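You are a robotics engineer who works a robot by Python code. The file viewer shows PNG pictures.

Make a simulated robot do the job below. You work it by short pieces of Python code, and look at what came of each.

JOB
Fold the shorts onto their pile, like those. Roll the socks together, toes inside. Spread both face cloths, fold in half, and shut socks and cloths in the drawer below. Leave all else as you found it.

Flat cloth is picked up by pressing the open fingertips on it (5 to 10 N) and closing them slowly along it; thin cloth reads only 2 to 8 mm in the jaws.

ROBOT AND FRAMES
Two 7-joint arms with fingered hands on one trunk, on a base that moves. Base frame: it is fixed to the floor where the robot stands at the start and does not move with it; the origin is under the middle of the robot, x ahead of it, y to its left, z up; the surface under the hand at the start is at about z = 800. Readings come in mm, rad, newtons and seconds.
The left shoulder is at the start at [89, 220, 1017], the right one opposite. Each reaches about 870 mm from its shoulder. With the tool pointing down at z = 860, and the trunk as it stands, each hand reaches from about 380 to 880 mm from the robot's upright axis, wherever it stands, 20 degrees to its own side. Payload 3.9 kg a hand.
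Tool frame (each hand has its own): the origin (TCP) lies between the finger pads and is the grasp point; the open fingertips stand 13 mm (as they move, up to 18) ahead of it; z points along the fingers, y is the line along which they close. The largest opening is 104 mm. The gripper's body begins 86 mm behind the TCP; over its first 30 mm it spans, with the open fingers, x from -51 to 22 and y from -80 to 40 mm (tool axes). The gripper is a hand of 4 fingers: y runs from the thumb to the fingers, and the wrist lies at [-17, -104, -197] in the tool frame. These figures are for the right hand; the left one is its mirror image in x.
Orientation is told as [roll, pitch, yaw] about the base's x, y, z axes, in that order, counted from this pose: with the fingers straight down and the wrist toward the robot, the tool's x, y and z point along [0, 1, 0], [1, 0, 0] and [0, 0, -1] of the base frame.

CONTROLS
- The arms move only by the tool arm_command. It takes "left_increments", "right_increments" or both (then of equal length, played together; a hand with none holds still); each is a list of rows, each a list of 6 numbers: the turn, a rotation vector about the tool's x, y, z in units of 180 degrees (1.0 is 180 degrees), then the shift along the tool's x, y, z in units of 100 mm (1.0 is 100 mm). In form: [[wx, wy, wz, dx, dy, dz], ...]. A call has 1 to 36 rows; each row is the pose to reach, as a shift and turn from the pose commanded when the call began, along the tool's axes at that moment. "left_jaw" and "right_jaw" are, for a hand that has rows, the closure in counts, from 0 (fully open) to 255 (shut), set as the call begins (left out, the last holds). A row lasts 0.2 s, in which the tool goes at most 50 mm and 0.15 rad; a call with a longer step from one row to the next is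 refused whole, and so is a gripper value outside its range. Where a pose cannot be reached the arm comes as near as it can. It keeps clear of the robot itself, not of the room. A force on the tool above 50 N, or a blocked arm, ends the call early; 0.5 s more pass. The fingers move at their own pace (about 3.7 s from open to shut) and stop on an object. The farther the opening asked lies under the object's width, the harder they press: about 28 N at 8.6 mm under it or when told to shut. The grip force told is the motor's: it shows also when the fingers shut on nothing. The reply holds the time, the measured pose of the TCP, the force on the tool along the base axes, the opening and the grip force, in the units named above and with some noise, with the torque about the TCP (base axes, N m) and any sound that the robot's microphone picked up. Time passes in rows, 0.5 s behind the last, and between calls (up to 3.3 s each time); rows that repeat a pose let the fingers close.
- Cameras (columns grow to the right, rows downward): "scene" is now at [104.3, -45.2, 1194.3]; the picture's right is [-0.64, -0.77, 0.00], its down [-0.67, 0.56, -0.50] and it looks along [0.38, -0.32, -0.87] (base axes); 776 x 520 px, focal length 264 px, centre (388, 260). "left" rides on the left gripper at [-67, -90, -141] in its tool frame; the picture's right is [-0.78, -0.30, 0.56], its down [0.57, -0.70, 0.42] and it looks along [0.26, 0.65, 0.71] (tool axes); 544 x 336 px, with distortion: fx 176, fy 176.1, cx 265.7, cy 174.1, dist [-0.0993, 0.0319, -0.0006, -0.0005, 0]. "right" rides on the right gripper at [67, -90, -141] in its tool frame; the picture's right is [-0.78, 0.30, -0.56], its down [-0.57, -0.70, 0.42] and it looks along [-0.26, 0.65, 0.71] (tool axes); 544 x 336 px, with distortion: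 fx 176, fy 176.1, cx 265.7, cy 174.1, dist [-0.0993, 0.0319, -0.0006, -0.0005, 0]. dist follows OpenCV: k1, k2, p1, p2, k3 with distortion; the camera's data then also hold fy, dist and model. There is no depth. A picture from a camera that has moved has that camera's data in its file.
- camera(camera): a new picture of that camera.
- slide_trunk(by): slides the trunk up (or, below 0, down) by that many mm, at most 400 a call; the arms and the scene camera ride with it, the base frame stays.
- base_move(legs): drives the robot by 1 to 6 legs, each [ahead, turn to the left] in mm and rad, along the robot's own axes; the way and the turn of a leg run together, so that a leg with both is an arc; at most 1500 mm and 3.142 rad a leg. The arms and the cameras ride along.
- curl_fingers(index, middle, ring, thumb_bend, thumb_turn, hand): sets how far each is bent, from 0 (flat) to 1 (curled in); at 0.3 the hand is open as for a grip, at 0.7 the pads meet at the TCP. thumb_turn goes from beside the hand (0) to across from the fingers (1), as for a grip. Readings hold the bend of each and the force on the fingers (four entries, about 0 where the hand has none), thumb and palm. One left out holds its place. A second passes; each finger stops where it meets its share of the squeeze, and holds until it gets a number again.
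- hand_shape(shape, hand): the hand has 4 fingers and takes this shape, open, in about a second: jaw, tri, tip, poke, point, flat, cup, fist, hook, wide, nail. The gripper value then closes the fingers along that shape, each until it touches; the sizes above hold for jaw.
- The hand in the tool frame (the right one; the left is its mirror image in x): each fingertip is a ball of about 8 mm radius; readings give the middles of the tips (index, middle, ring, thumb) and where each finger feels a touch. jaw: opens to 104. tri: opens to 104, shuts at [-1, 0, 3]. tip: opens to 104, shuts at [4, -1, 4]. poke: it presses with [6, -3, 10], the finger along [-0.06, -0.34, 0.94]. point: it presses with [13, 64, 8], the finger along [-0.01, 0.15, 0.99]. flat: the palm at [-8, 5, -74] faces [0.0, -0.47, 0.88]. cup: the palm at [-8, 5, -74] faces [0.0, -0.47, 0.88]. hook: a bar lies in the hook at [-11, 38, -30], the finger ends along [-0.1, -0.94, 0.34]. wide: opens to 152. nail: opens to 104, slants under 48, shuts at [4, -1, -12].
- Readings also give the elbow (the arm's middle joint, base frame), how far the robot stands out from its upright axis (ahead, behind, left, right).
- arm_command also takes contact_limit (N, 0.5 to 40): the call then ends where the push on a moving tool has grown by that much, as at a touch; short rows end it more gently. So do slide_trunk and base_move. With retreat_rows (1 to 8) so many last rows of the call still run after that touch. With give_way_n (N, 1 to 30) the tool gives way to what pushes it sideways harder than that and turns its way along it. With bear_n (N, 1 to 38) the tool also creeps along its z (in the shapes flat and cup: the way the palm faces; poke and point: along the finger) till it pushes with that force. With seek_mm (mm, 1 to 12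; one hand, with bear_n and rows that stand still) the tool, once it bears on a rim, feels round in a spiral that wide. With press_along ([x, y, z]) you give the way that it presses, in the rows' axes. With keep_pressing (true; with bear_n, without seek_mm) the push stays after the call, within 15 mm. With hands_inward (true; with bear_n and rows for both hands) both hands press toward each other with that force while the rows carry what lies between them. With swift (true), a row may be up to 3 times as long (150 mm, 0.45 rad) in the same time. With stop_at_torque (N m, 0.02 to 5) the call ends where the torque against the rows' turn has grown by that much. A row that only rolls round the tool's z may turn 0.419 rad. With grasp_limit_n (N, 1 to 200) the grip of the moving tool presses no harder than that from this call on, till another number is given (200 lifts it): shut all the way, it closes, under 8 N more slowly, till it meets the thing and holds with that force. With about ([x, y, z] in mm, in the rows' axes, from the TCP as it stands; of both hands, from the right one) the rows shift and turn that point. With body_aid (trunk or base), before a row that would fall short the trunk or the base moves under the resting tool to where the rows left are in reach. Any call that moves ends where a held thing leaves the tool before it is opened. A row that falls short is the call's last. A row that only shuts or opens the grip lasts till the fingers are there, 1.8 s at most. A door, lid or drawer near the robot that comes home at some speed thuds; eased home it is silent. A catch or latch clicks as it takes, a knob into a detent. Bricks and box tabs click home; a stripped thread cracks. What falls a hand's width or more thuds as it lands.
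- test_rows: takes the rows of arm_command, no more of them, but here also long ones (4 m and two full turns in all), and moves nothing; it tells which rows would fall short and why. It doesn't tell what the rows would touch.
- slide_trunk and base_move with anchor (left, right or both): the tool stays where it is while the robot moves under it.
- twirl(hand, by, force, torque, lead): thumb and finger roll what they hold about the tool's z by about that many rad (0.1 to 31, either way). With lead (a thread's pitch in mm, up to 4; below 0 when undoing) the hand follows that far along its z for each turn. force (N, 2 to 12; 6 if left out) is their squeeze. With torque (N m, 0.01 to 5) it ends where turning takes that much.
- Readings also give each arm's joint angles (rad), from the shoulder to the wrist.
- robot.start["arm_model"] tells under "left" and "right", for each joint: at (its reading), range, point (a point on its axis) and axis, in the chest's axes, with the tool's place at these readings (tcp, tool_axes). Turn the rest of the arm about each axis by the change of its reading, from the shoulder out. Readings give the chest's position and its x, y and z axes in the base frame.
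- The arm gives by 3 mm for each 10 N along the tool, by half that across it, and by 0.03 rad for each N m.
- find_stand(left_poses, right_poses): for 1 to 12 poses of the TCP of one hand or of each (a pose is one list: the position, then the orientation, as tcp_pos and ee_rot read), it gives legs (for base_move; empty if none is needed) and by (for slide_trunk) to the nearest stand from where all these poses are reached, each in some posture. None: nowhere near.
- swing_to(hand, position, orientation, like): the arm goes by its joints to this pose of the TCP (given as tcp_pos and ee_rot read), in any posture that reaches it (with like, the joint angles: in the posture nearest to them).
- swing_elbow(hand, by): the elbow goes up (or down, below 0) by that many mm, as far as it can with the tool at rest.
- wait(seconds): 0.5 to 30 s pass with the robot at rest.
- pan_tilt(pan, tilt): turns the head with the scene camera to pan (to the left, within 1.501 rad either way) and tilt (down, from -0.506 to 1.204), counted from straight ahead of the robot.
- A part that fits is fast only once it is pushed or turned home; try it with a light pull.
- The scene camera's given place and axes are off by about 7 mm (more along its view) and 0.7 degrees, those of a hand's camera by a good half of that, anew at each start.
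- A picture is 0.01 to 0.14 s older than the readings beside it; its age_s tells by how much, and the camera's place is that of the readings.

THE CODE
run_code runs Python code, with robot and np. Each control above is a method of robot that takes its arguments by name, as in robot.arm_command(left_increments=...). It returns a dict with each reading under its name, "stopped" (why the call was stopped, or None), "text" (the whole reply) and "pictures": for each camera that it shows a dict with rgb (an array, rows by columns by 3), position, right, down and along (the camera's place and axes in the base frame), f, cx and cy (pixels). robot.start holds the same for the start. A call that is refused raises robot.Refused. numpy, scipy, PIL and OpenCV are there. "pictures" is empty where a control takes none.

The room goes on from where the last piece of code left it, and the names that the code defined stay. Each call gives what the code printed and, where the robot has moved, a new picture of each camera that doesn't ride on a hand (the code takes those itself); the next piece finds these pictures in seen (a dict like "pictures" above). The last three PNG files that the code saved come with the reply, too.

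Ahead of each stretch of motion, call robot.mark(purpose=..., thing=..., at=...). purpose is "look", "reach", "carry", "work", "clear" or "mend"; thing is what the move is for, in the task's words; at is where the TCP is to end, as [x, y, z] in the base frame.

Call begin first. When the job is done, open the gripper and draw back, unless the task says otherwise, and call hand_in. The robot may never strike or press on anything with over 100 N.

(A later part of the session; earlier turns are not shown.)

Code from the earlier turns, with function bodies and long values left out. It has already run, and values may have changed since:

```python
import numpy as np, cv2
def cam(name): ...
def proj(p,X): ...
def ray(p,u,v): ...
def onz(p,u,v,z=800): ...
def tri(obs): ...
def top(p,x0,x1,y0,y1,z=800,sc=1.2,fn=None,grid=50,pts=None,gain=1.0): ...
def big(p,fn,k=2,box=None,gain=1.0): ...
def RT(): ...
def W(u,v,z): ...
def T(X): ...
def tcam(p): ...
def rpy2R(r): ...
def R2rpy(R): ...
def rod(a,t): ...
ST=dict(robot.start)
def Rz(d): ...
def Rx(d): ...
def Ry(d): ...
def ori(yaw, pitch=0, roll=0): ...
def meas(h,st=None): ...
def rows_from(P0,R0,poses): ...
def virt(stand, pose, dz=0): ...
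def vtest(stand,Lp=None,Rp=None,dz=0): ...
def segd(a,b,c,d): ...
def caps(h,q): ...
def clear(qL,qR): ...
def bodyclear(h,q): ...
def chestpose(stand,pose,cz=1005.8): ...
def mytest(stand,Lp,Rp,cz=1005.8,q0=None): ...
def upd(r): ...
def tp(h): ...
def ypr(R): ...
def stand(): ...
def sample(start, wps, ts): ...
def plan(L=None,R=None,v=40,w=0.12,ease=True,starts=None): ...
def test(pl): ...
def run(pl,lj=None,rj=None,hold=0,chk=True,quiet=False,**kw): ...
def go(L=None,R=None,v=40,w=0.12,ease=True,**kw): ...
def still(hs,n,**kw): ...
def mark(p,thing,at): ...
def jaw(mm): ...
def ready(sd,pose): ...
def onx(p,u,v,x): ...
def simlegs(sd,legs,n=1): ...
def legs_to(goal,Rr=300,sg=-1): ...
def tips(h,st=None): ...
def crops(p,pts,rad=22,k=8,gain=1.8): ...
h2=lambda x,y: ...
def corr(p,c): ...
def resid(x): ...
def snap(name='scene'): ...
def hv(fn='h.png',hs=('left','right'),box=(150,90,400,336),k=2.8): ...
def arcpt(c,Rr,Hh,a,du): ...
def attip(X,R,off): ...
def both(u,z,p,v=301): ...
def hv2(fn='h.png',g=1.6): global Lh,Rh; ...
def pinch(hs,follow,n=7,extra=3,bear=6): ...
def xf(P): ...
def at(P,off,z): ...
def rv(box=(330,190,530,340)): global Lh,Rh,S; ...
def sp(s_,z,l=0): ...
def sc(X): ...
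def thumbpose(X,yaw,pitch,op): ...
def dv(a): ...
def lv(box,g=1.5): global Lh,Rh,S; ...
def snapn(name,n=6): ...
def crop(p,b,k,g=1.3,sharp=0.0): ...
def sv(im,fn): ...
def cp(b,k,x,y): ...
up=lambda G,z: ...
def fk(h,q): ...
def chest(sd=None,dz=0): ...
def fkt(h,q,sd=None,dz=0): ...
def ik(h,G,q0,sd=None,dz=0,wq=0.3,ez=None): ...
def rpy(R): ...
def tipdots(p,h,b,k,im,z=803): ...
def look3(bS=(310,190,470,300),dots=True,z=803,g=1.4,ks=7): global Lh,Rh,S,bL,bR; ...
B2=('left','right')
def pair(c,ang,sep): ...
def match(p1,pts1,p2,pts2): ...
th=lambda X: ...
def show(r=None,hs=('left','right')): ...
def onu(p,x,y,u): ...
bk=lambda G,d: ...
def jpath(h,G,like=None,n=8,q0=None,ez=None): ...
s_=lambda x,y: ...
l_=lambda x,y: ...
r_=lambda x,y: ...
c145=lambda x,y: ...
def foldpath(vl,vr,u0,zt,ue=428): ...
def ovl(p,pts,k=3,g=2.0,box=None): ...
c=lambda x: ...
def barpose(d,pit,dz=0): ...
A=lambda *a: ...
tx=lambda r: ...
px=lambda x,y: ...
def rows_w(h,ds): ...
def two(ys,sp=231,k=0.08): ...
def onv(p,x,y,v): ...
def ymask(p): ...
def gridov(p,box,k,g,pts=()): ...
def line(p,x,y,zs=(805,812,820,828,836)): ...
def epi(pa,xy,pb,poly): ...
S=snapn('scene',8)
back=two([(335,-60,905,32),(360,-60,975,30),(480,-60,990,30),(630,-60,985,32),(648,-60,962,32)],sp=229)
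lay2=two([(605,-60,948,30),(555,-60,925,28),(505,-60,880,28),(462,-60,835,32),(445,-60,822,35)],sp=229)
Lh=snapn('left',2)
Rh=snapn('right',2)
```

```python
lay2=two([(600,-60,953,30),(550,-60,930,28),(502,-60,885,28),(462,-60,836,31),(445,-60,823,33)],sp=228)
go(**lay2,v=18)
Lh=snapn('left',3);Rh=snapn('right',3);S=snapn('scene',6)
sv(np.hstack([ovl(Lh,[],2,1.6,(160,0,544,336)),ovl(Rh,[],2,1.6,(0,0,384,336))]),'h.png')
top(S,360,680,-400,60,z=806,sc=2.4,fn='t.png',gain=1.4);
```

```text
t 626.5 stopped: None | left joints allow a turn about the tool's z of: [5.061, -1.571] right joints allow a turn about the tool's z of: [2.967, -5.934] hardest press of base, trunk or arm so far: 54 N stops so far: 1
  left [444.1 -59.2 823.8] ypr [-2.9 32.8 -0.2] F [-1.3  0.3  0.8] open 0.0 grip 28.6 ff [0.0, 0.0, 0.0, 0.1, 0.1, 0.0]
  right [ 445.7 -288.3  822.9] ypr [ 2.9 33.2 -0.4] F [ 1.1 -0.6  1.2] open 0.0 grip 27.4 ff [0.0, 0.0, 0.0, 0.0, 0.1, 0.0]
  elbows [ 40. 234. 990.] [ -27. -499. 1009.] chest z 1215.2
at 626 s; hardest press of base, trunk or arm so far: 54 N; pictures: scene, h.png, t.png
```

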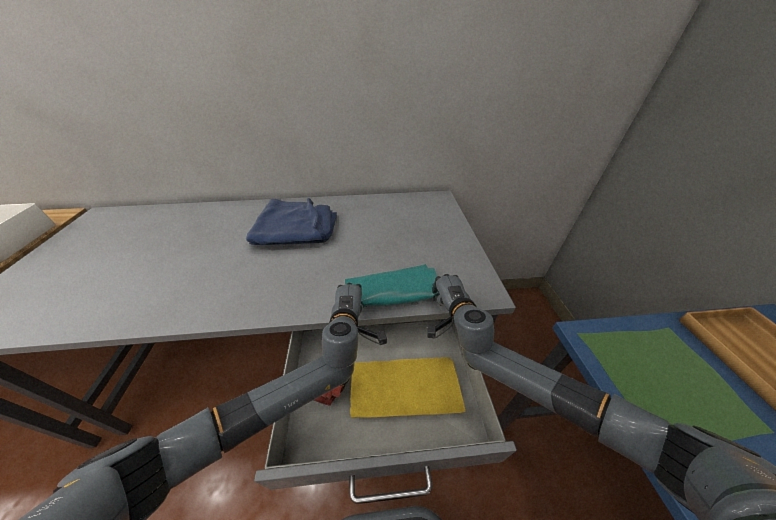

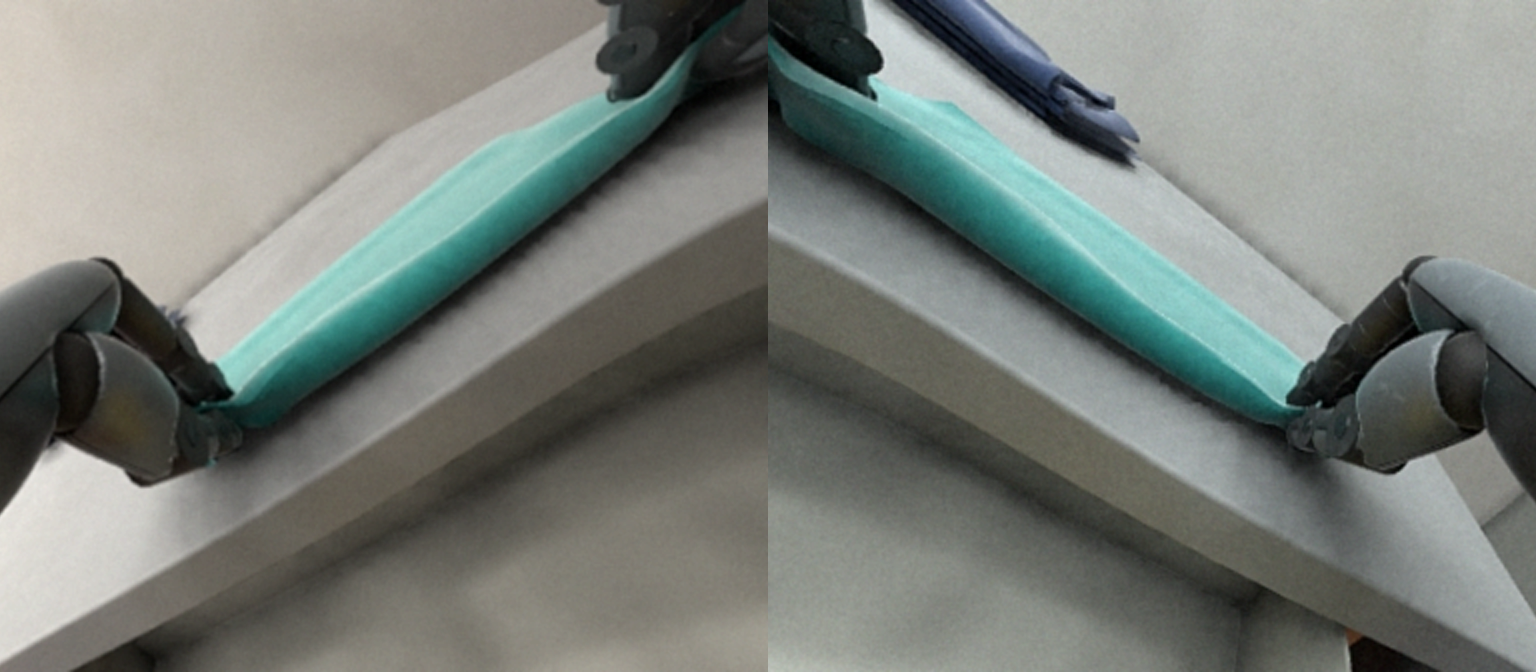

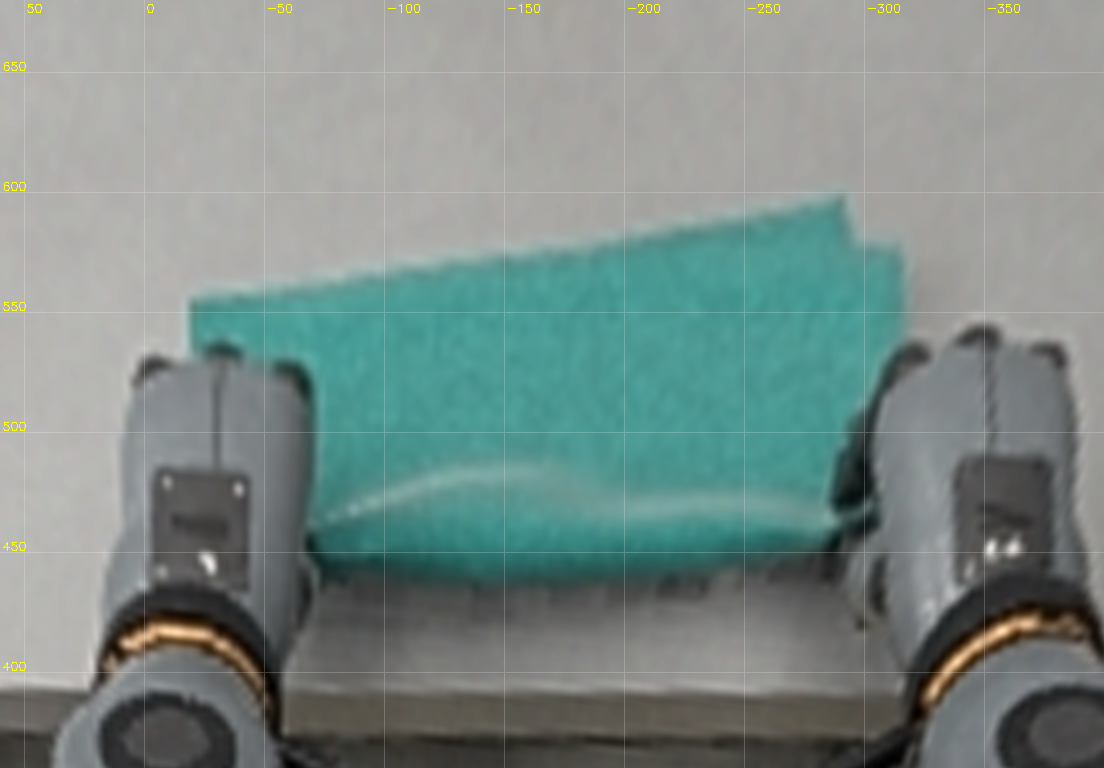

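```python
PLc,RLc=tp('left');PRc,RRc=tp('right')
n=7
Lr=[(PLc+RLc[:,1]*19*min(1,i/6),RLc) for i in range(1,n+2)]
Rr=[(PRc+A(-16,0,9.5)*min(1,i/5),RRc) for i in range(1,n+2)]
run({'left':Lr,'right':Rr},lj=jaw(40),rj=jaw(38))
Lh=snapn('left',3);Rh=snapn('right',3);S=snapn('scene',6)
sv(np.hstack([ovl(Lh,[],2,1.6,(160,0,544,336)),ovl(Rh,[],2,1.6,(0,0,384,336))]),'h.png')
top(S,360,680,-400,60,z=806,sc=2.4,fn='t.png',gain=1.4);
```

```text
t 628.1 stopped: None | left joints allow a turn about the tool's z of: [6.283, -1.571] right joints allow a turn about the tool's z of: [2.793, -5.934] hardest press of base, trunk or arm so far: 54 N stops so far: 1
  left [460.1 -60.  833.3] ypr [-2.9 32.7 -0.2] F [-1.5 -0.1 -0.1] open 42.0 grip 0.1 ff [0.0, 0.0, 0.1, 0.1, 0.1, 0.0]
  right [ 429.6 -289.3  831.8] ypr [ 2.9 33.2 -0.4] F [ 1.1 -0.7  1.1] open 37.7 grip 0.1 ff [0.0, 0.0, 0.0, 0.0, 0.0, 0.1]
  elbows [ 49. 230. 994.] [ -38. -509. 1014.] chest z 1215.2
at 628 s; hardest press of base, trunk or arm so far: 54 N; pictures: scene, h.png, t.png
```

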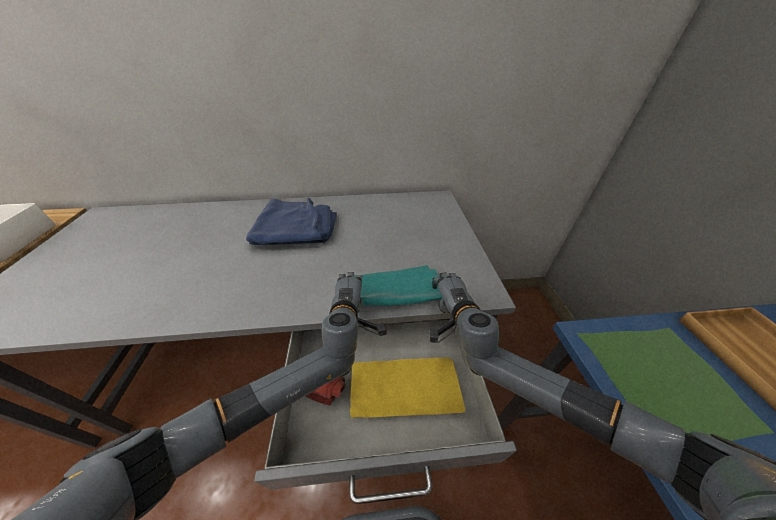

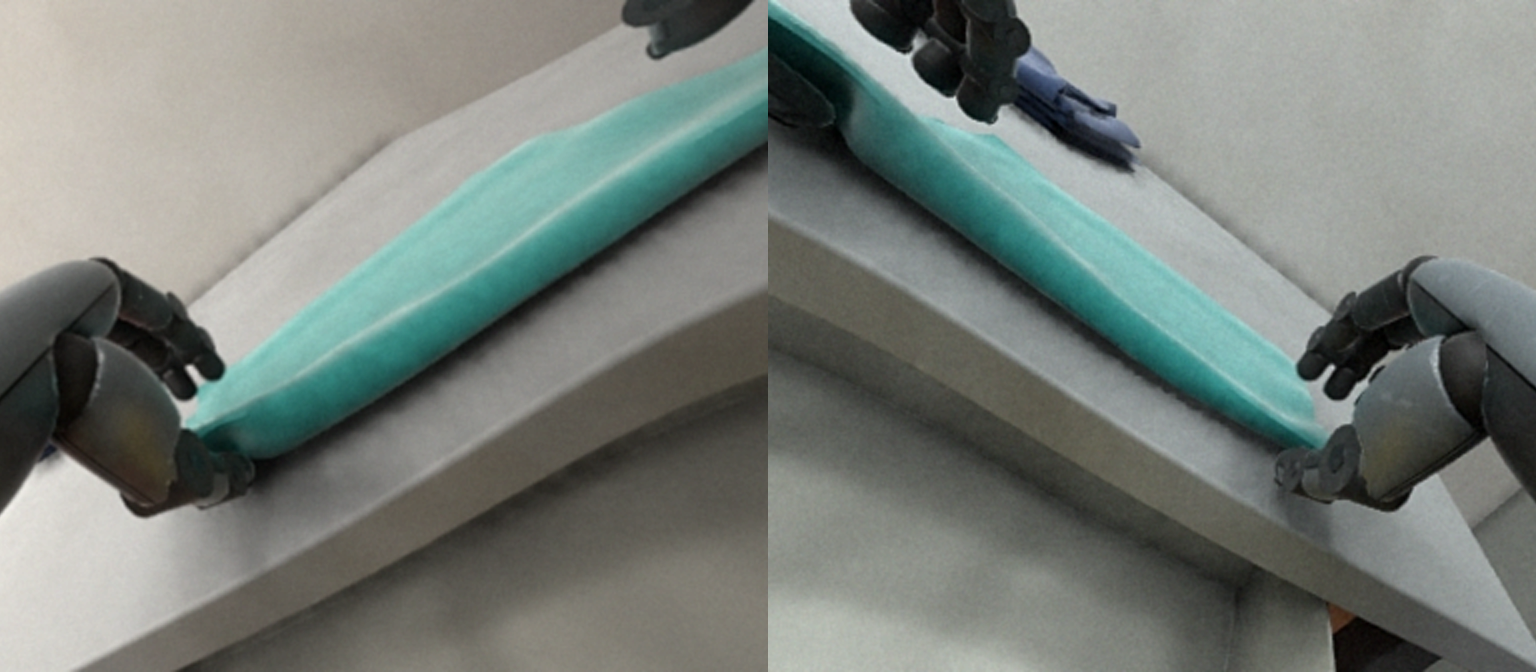

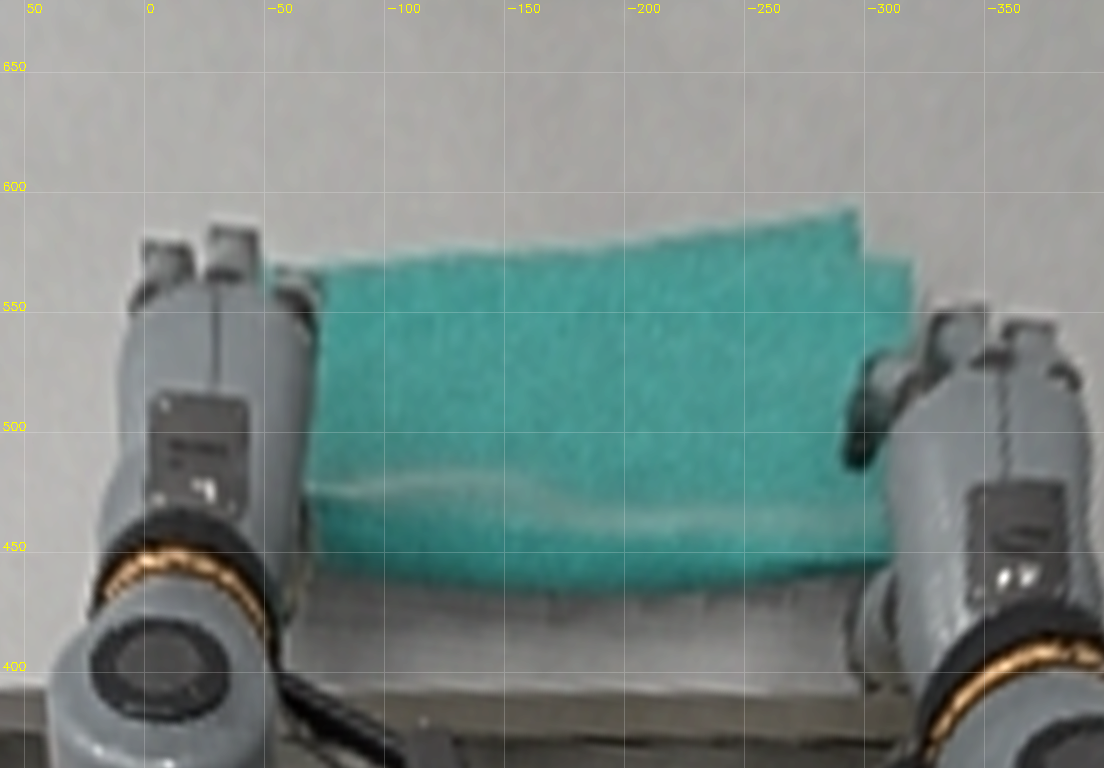

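```python
mark('look','green face cloth',(395,85,870))
go(L=[(A(425,-58,838),ori(-3,33)),(A(395,-30,860),ori(-5,32)),(A(405,85,872),ori(-12,28))],R=[(A(415,-292,845),ori(3,33)),(A(395,-330,865),ori(6,31)),(A(405,-400,872),ori(12,28))],v=26)
Lh=snapn('left',6);Rh=snapn('right',6);S=snapn('scene',8)
sv(np.hstack([gridov(Lh,(290,80,460,220),5,1.5),gridov(Rh,(100,90,270,230),5,1.5)]),'h.png')
top(S,360,680,-400,60,z=806,sc=2.4,fn='t.png',gain=1.4);
```

```text
t 630.6 stopped: None | left joints allow a turn about the tool's z of: [5.76, -2.618] right joints allow a turn about the tool's z of: [2.618, -5.236] hardest press of base, trunk or arm so far: 54 N stops so far: 1
  left [405.4  85.6 872.9] ypr [-11.9  27.9   0.1] F [-1.3 -0.2 -0.1] open 42.0 grip 0.2 ff [0.1, 0.0, 0.1, 0.0, 0.1, 0.1]
  right [ 405.6 -399.6  871.8] ypr [12.1 28.3  0. ] F [ 0.7 -0.8  1. ] open 37.7 grip 0.0 ff [0.0, 0.0, 0.0, 0.0, 0.0, 0.1]
  elbows [ -19.  368. 1074.] [ -77. -577. 1099.] chest z 1215.4
at 631 s; hardest press of base, trunk or arm so far: 54 N; pictures: scene, h.png, t.png
```

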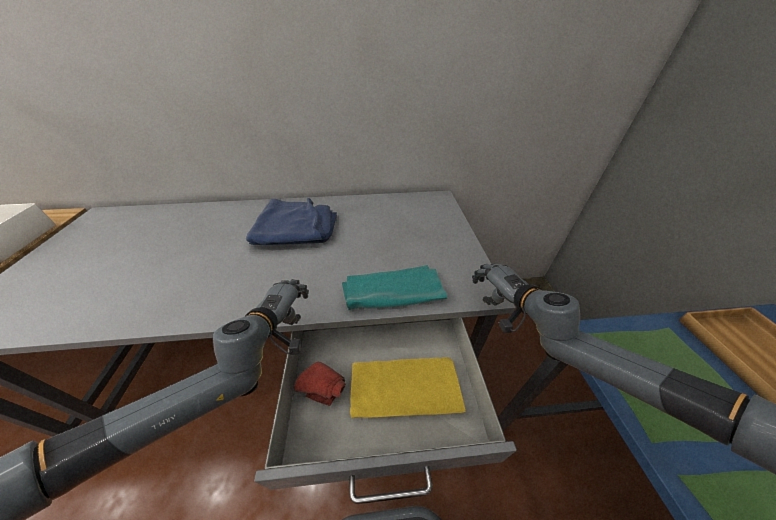

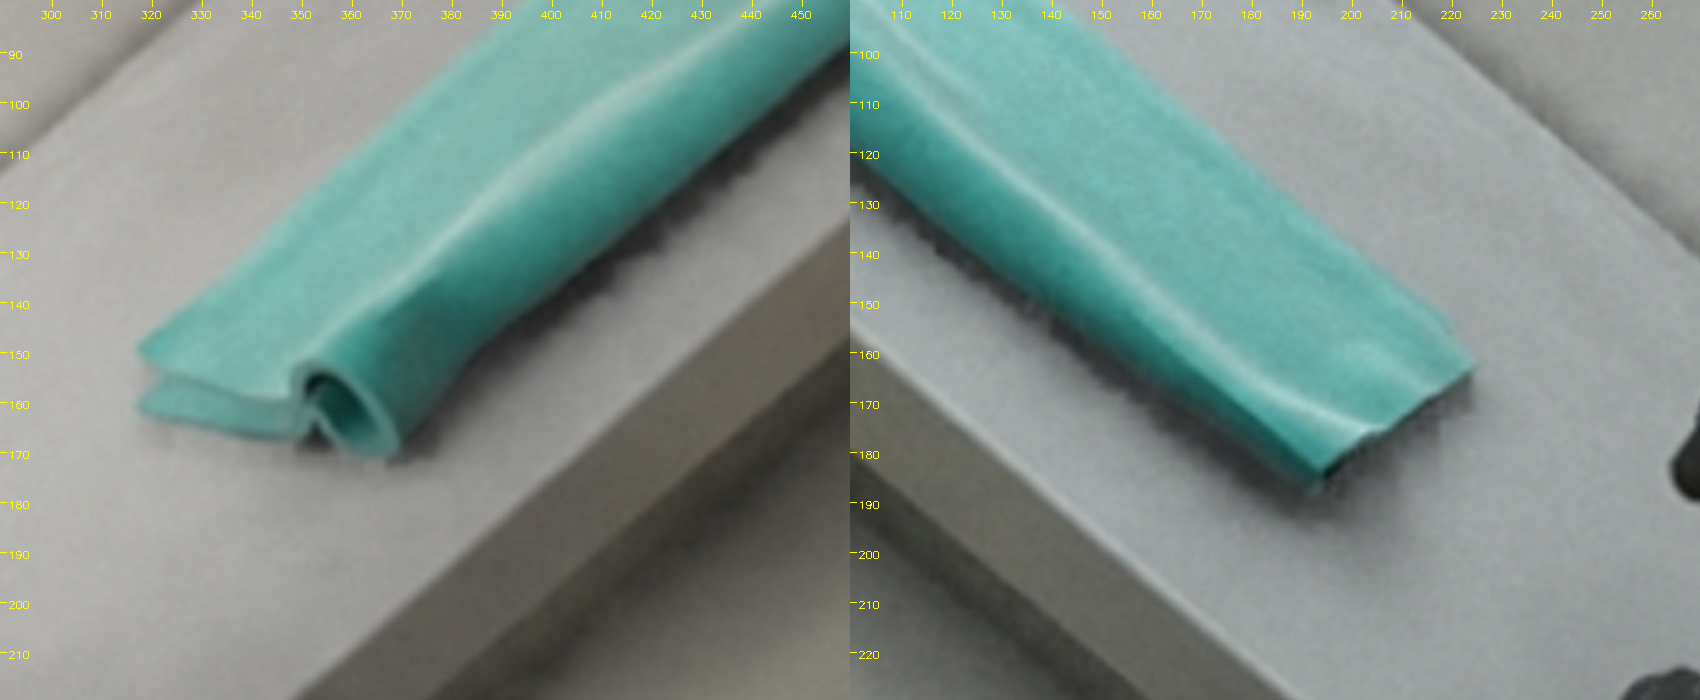

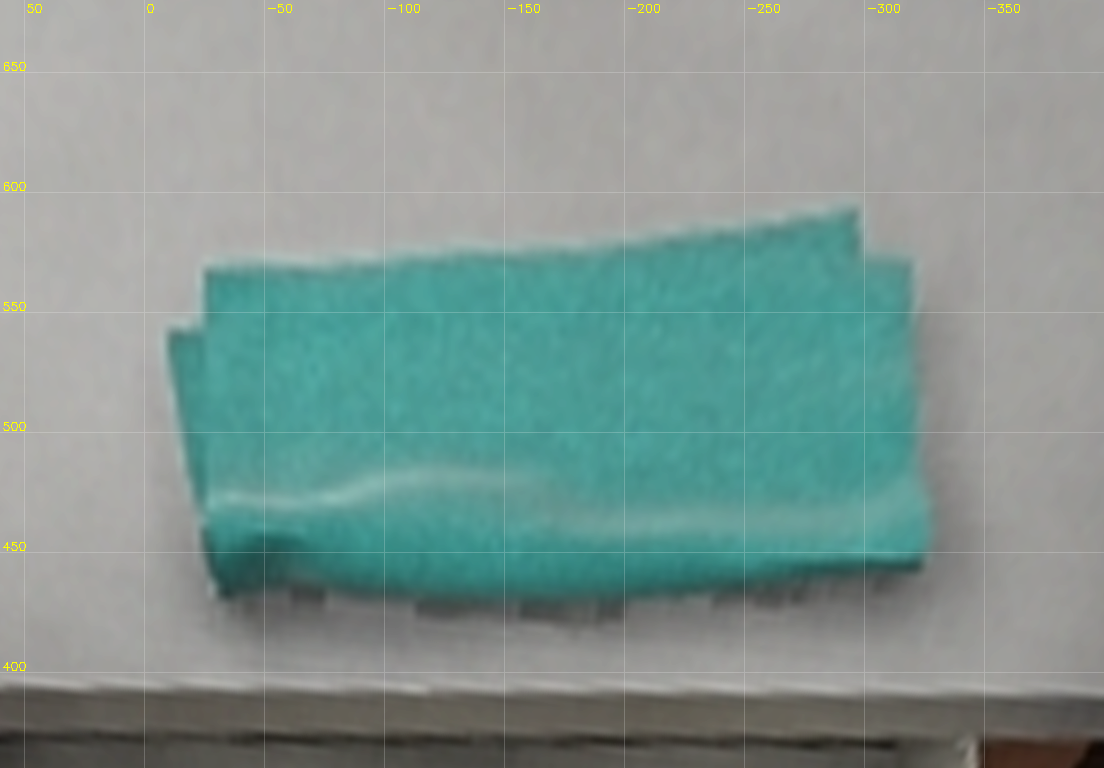

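```python
Lh=snapn('left',12);S=snapn('scene',14);Rh=snapn('right',8)
sv(gridov(Lh,(310,135,385,180),16,1.5),'h.png')
a=top(S,400,620,-350,20,z=804,sc=3.6,gain=1.5,grid=20);sv(a,'t.png')
a=top(Lh,400,620,-150,30,z=804,sc=3.6,gain=1.4,grid=20);b=top(Rh,400,620,-360,-180,z=804,sc=3.6,gain=1.4,grid=20);sv(np.hstack([a,b]),'u.png')
print(np.round(Lh['position']),np.round(Rh['position']),np.round(S['position']))
```

```text
[252.  49. 954.] [ 251. -361.  948.] [ -44.  -98. 1425.]
at 631 s; hardest press of base, trunk or arm so far: 54 N; pictures: h.png, t.png, u.png
```

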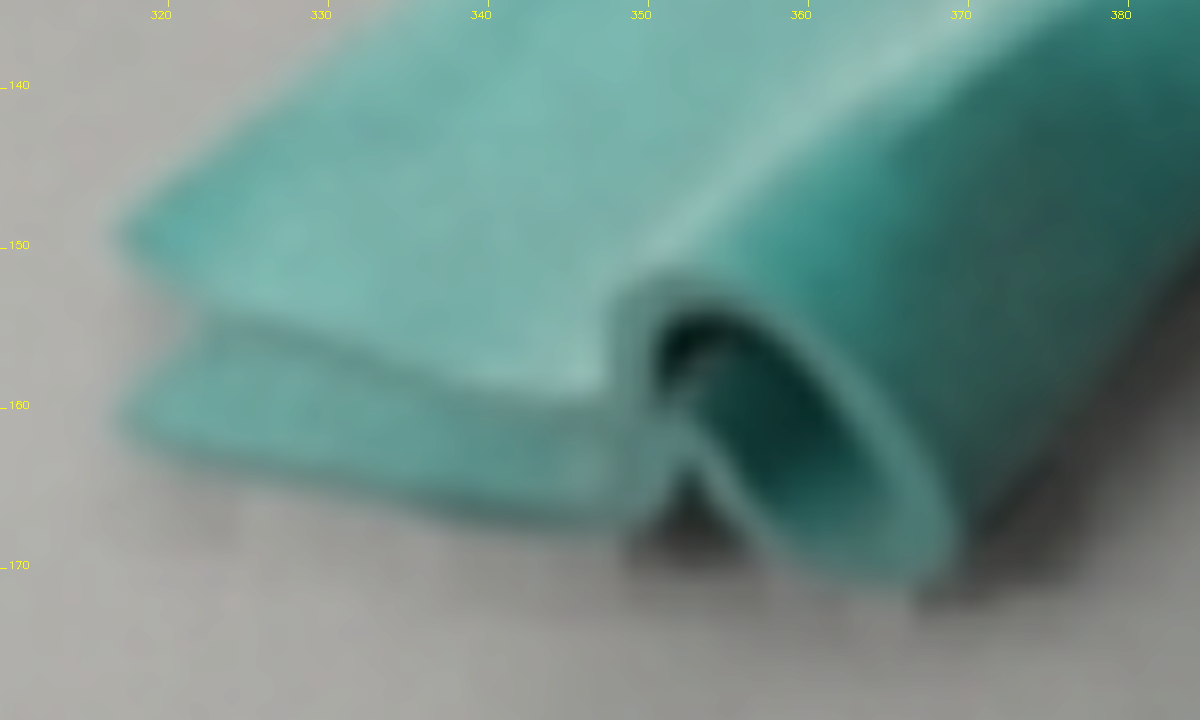

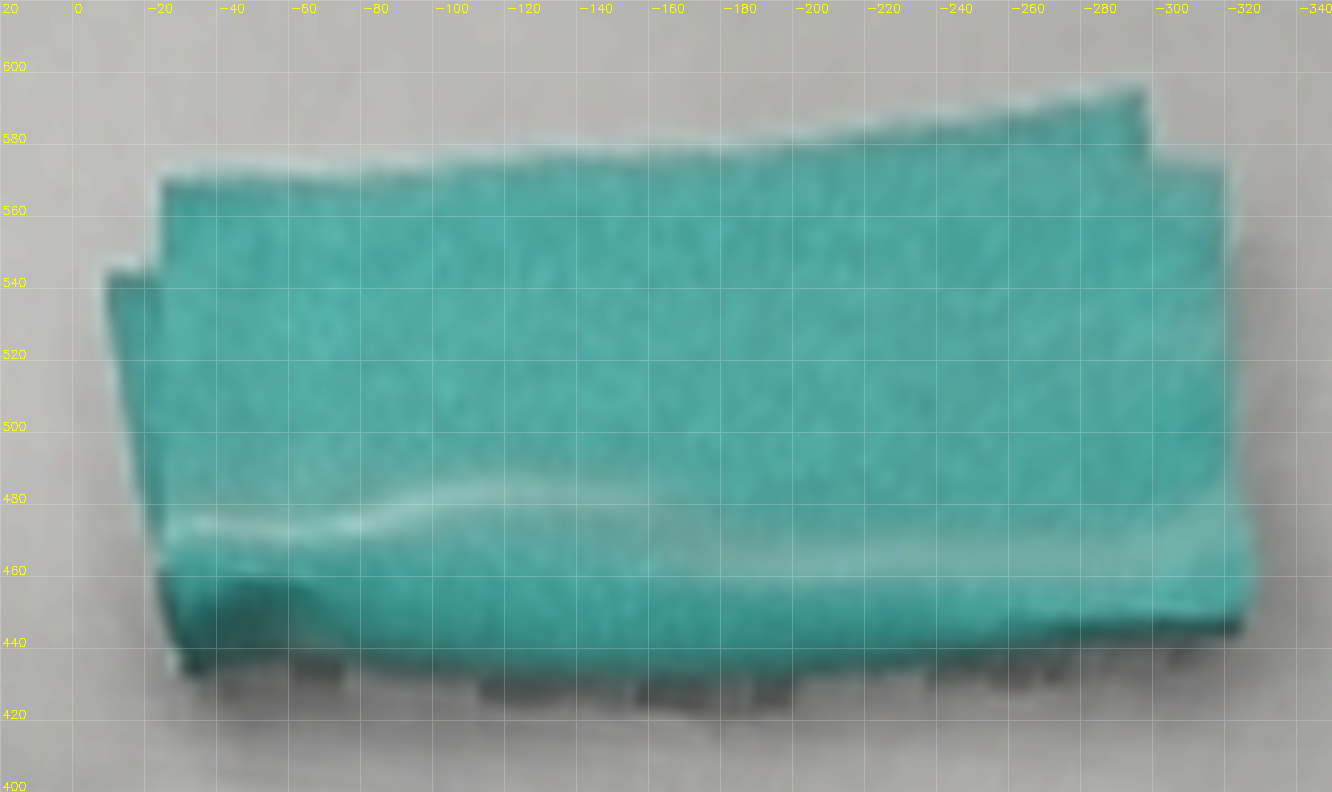

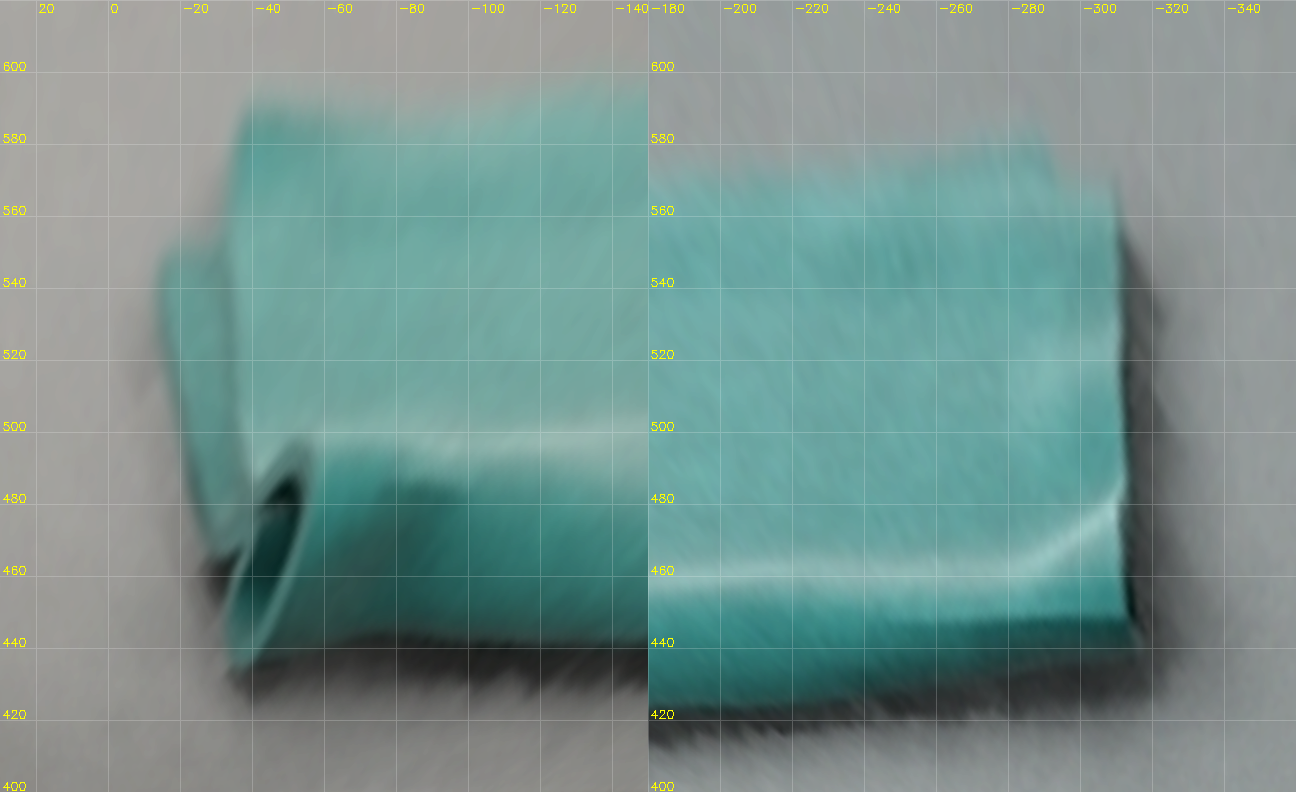

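```python
mark('mend','green face cloth',(561,-33,812))
r=upd(robot.hand_shape(shape='poke',hand='left'));r=upd(robot.hand_shape(shape='poke',hand='right'))
print(tips('left'),tips('right'))
for h in B2:
    P,R=tp(h);print(h,((tips(h)-P)@R).round(1))
def pk(h,X,yw,pit=22):
    R=ori(yw,pit);P,Rc=tp(h);o=Rc.T@(tips(h)[0]-P);return (A(*X)-R@o,R)
T1=pk('left',(561,-33,826),-12);T2=pk('right',(587,-290,826),10)
print(T1[0],T2[0])
pl=plan(L=[(A(510,5,872),ori(-12,24)),T1],R=[(A(530,-325,872),ori(11,24)),T2],v=28);print(test(pl))
```

```text
[[405.3  77.7 870.3]
 [384.  100.8 910.9]
 [381.1 120.4 917.1]
 [381.   81.6 905.2]] [[ 397.3 -394.9  868.1]
 [ 386.5 -414.4  906.4]
 [ 384.1 -435.1  911.4]
 [ 388.2 -384.6  904.2]]
left [[ -7.3  -0.    2.7]
 [ 11.   -3.6 -45.1]
 [ 29.6  -6.8 -53.8]
 [ -8.5  -5.4 -39.6]]
right [[  6.1  -8.   -0. ]
 [-10.7  -2.8 -40.7]
 [-30.4  -6.3 -48.2]
 [ 18.1   3.1 -35. ]]
[561.5 -25.6 828.5] [ 595.4 -294.7  829. ]
every row is in reach
at 634 s; hardest press of base, trunk or arm so far: 54 N; pictures: scene
```

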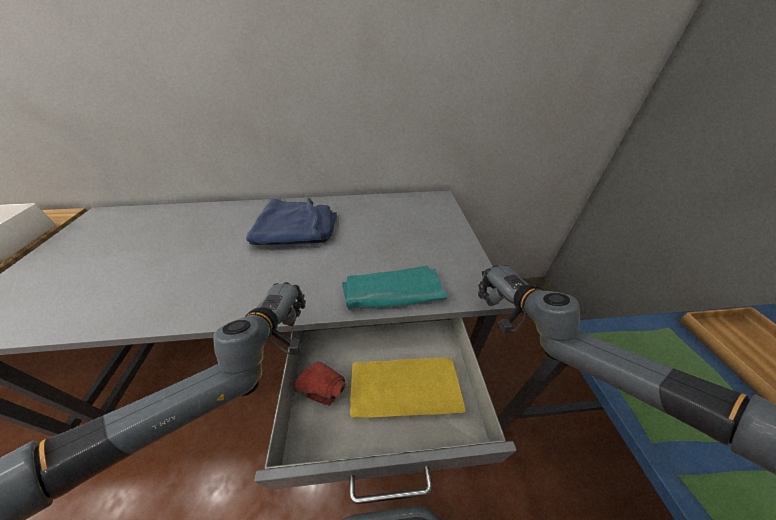

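```python
OF={'left':A(-7.3,0,2.7),'right':A(7.3,0,2.7)}
def pk(h,X,yw,pit=22):
    R=ori(yw,pit);return (A(*X)-R@OF[h],R)
T1=pk('left',(561,-33,820),-12);T2=pk('right',(587,-290,820),10)
go(L=[(A(520,-5,866),ori(-12,24)),T1],R=[(A(540,-318,866),ori(11,24)),T2],v=28)
print(tips('left')[0],tips('right')[0])
for h in B2:
    P,R=tp(h);print(h,((tips(h)-P)@R).round(1)[0])
Lh=snapn('left',6);Rh=snapn('right',6);S=snapn('scene',8)
g=lambda X:[(X[0],X[1],z) for z in (805,)]
sv(np.hstack([gridov(Lh,(230,160,340,260),7,1.6,g(tips('left')[0])),gridov(Rh,(205,160,315,260),7,1.6,g(tips('right')[0]))]),'h.png')
a=top(Lh,480,620,-110,30,z=805,sc=4.5,gain=1.4,grid=20,pts=[tips('left')[0]]);b=top(Rh,480,620,-350,-210,z=805,sc=4.5,gain=1.4,grid=20,pts=[tips('right')[0]]);sv(np.hstack([a,b]),'u.png')
sv(gridov(S,(320,235,470,320),8,1.5),'t.png')
```

```text
t 636.3 stopped: None | left joints allow a turn about the tool's z of: [1.222, -1.396] right joints allow a turn about the tool's z of: [1.571, -0.873] hardest press of base, trunk or arm so far: 54 N stops so far: 1
  left [561.7 -26.7 822.7] ypr [-12.3  22.1   0. ] F [-0.8 -0.3  0. ] open 0.0 grip 0.0 ff [0.0, 0.0, 0.0, 0.0, 0.1, 0.0]
  right [ 587.1 -296.2  821.9] ypr [10.2 21.9 -0. ] F [ 0.4 -0.2  1. ] open 0.0 grip 0.0 ff [0.0, 0.0, 0.0, 0.0, 0.1, 0.1]
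  elbows [ 116.  210. 1050.] [ 111. -448. 1079.] chest z 1215.6
[561.2 -34.  820.2] [ 585.6 -289.3  818.6]
left [-7.3  0.   2.7]
right [ 7.1 -1.5  3. ]
at 636 s; hardest press of base, trunk or arm so far: 54 N; pictures: scene, h.png, u.png, t.png
```

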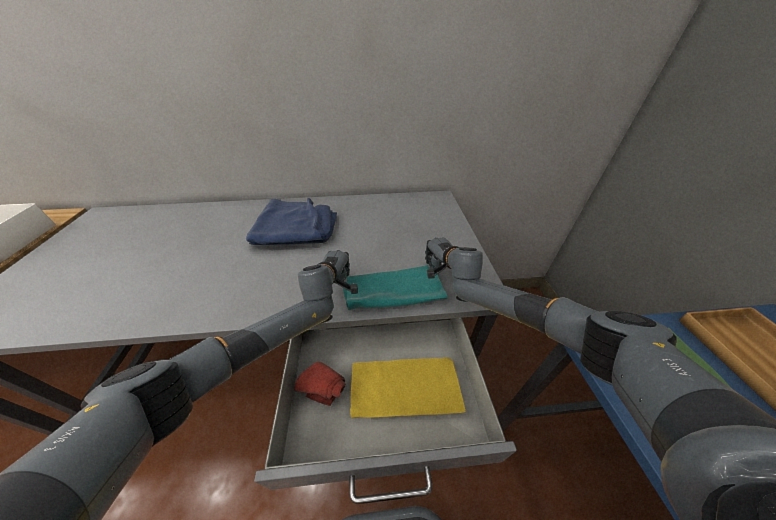

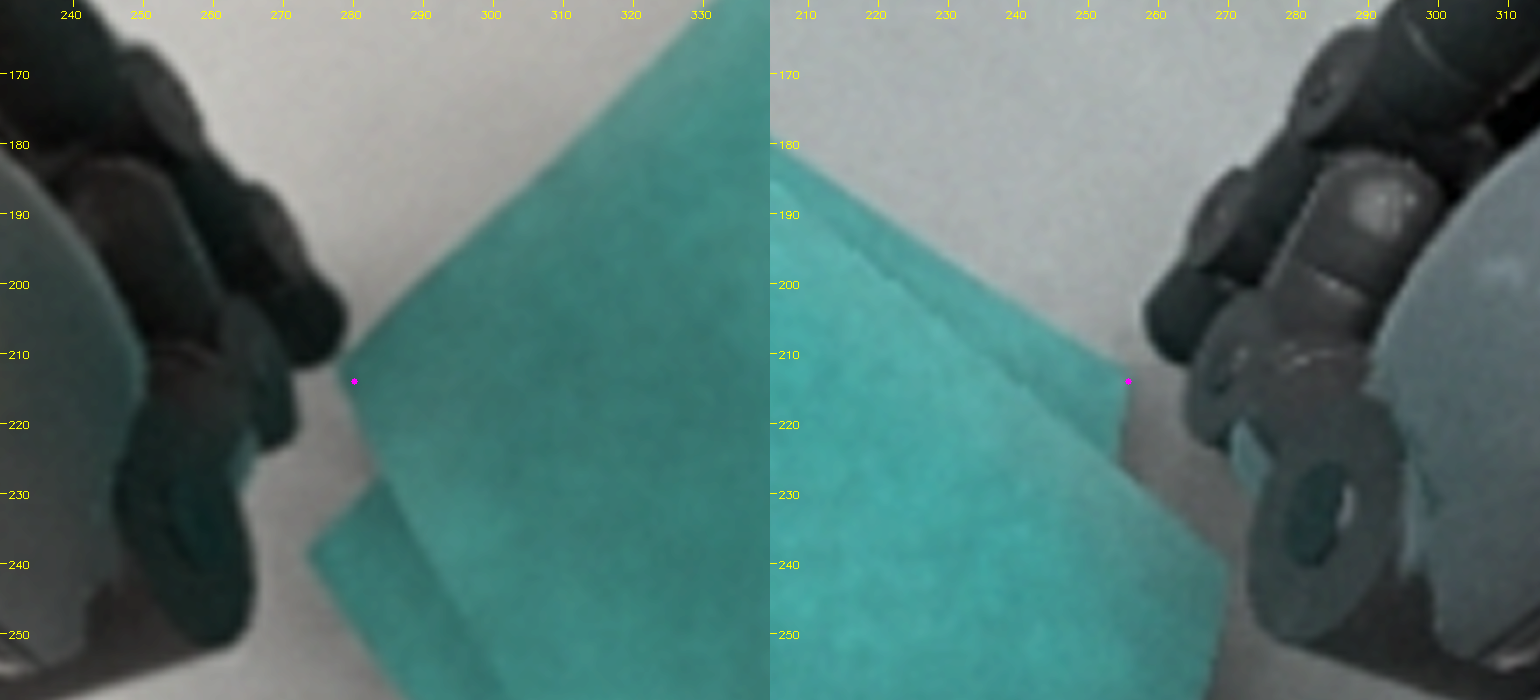

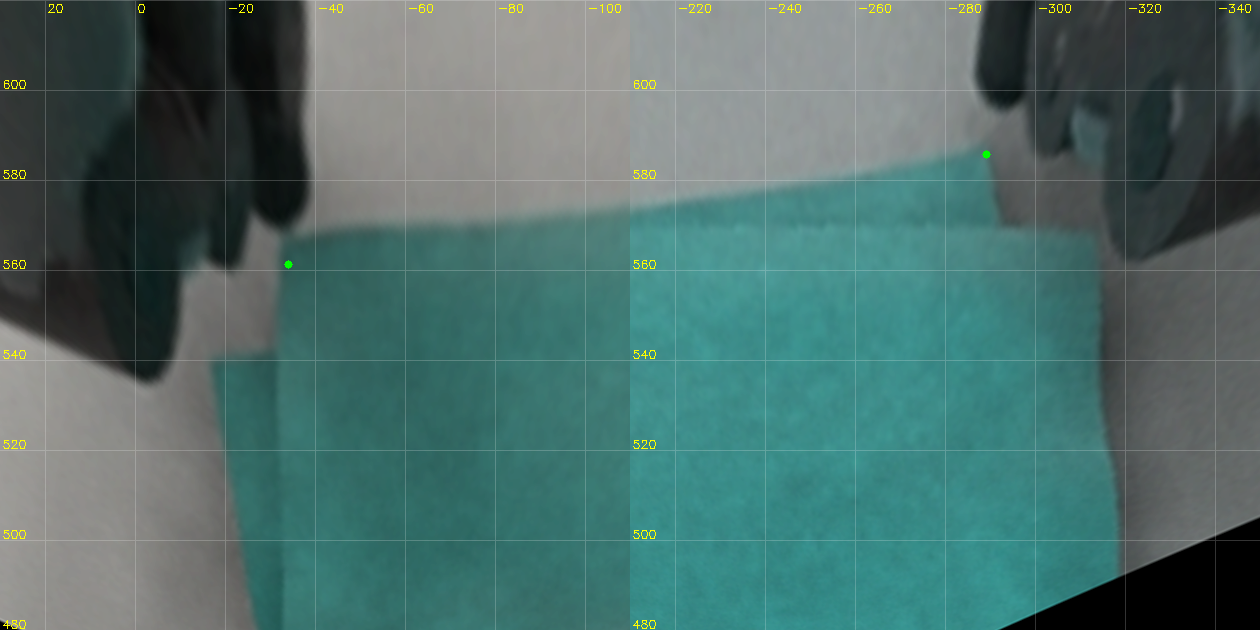

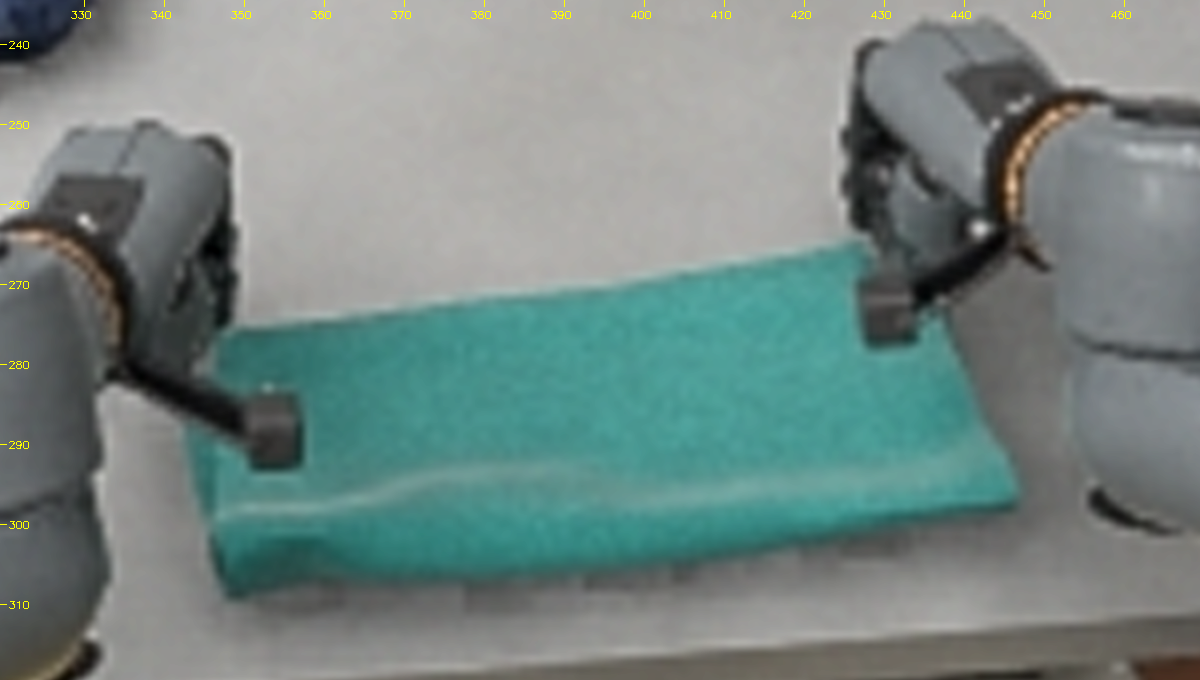

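```python
print(proj(Lh,tips('left')[0]),proj(Rh,tips('right')[0]))
OF['right']=A(7.1,-1.5,3)
T1=pk('left',(560.5,-40,815),-12);T2=pk('right',(580.5,-283,814),10)
go(L=[T1],R=[T2],v=6,ease=False)
r=still(B2,4,bear_n=5)
print(tips('left')[0],tips('right')[0])
Lh=snapn('left',4);Rh=snapn('right',4)
a=top(Lh,480,620,-110,30,z=805,sc=4.5,gain=1.4,grid=20,pts=[tips('left')[0]]);b=top(Rh,480,620,-350,-210,z=805,sc=4.5,gain=1.4,grid=20,pts=[tips('right')[0]]);sv(np.hstack([a,b]),'u.png')
```

```text
[271.2 205.6] [264.1 206.5]
t 637.2 stopped: None | left joints allow a turn about the tool's z of: [1.222, -1.396] right joints allow a turn about the tool's z of: [1.571, -0.873] hardest press of base, trunk or arm so far: 54 N stops so far: 1
  left [560.9 -31.8 817.4] ypr [-11.8  22.1   0.1] F [-1.1 -0.2  0.1] open 0.0 grip 0.1 ff [0.1, 0.0, 0.1, 0.1, 0.1, 0.0]
  right [ 582.1 -290.6  817.1] ypr [10. 22. -0.] F [ 1.  -0.1  0.9] open 0.0 grip 0.0 ff [0.0, 0.0, 0.1, 0.0, 0.0, 0.0]
  elbows [ 115.  204. 1046.] [ 107. -447. 1074.] chest z 1215.6
t 638.4 stopped: None | left joints allow a turn about the tool's z of: [1.047, -1.396] right joints allow a turn about the tool's z of: [1.571, -0.873] hardest press of base, trunk or arm so far: 54 N stops so far: 1
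  left [561.2 -32.2 811.6] ypr [-11.8  22.2   0. ] F [-1.6 -0.6  3.3] open 0.0 grip 0.0 ff [0.0, 0.0, 0.1, 0.1, 0.1, 0.0]
  right [ 580.8 -291.5  812.7] ypr [10.1 22.   0. ] F [ 0.4 -0.3  1.1] open 0.0 grip 0.0 ff [0.0, 0.0, 0.0, 0.0, 0.0, 0.0]
  elbows [ 115.  199. 1043.] [ 106. -445. 1070.] chest z 1215.7
[560.7 -39.5 809.1] [ 580.1 -284.5  810.5]
at 638 s; hardest press of base, trunk or arm so far: 54 N; pictures: scene, u.png
```

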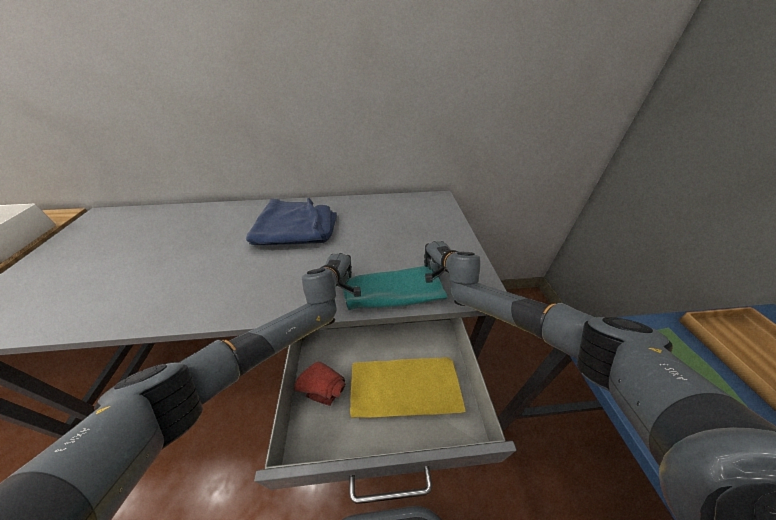

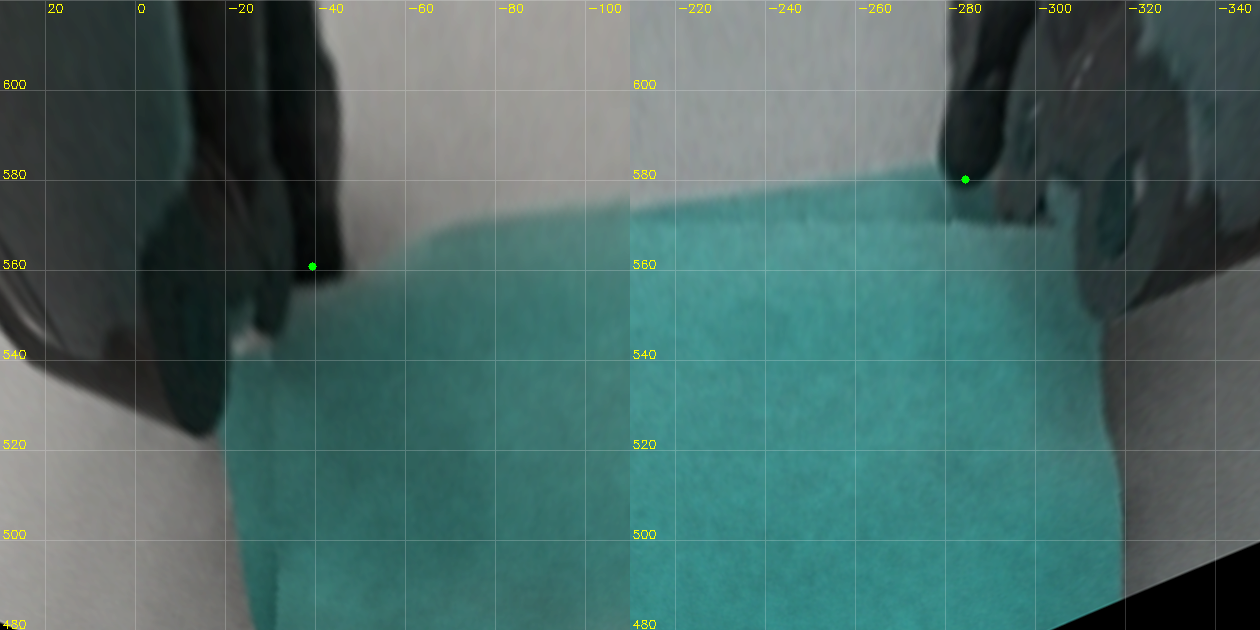

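```python
Lh=snapn('left',8);Rh=snapn('right',8);S=snapn('scene',8)
sv(np.hstack([gridov(Lh,(245,175,325,245),10,2.0),gridov(Rh,(215,175,295,245),10,2.0)]),'h.png')
sv(np.hstack([gridov(Lh,(420,0,544,90),6,1.6),gridov(Rh,(0,0,124,90),6,1.6)]),'u.png')
sv(gridov(S,(320,235,470,320),8,1.5),'t.png')
```

```text
at 638 s; hardest press of base, trunk or arm so far: 54 N; pictures: h.png, u.png, t.png
```

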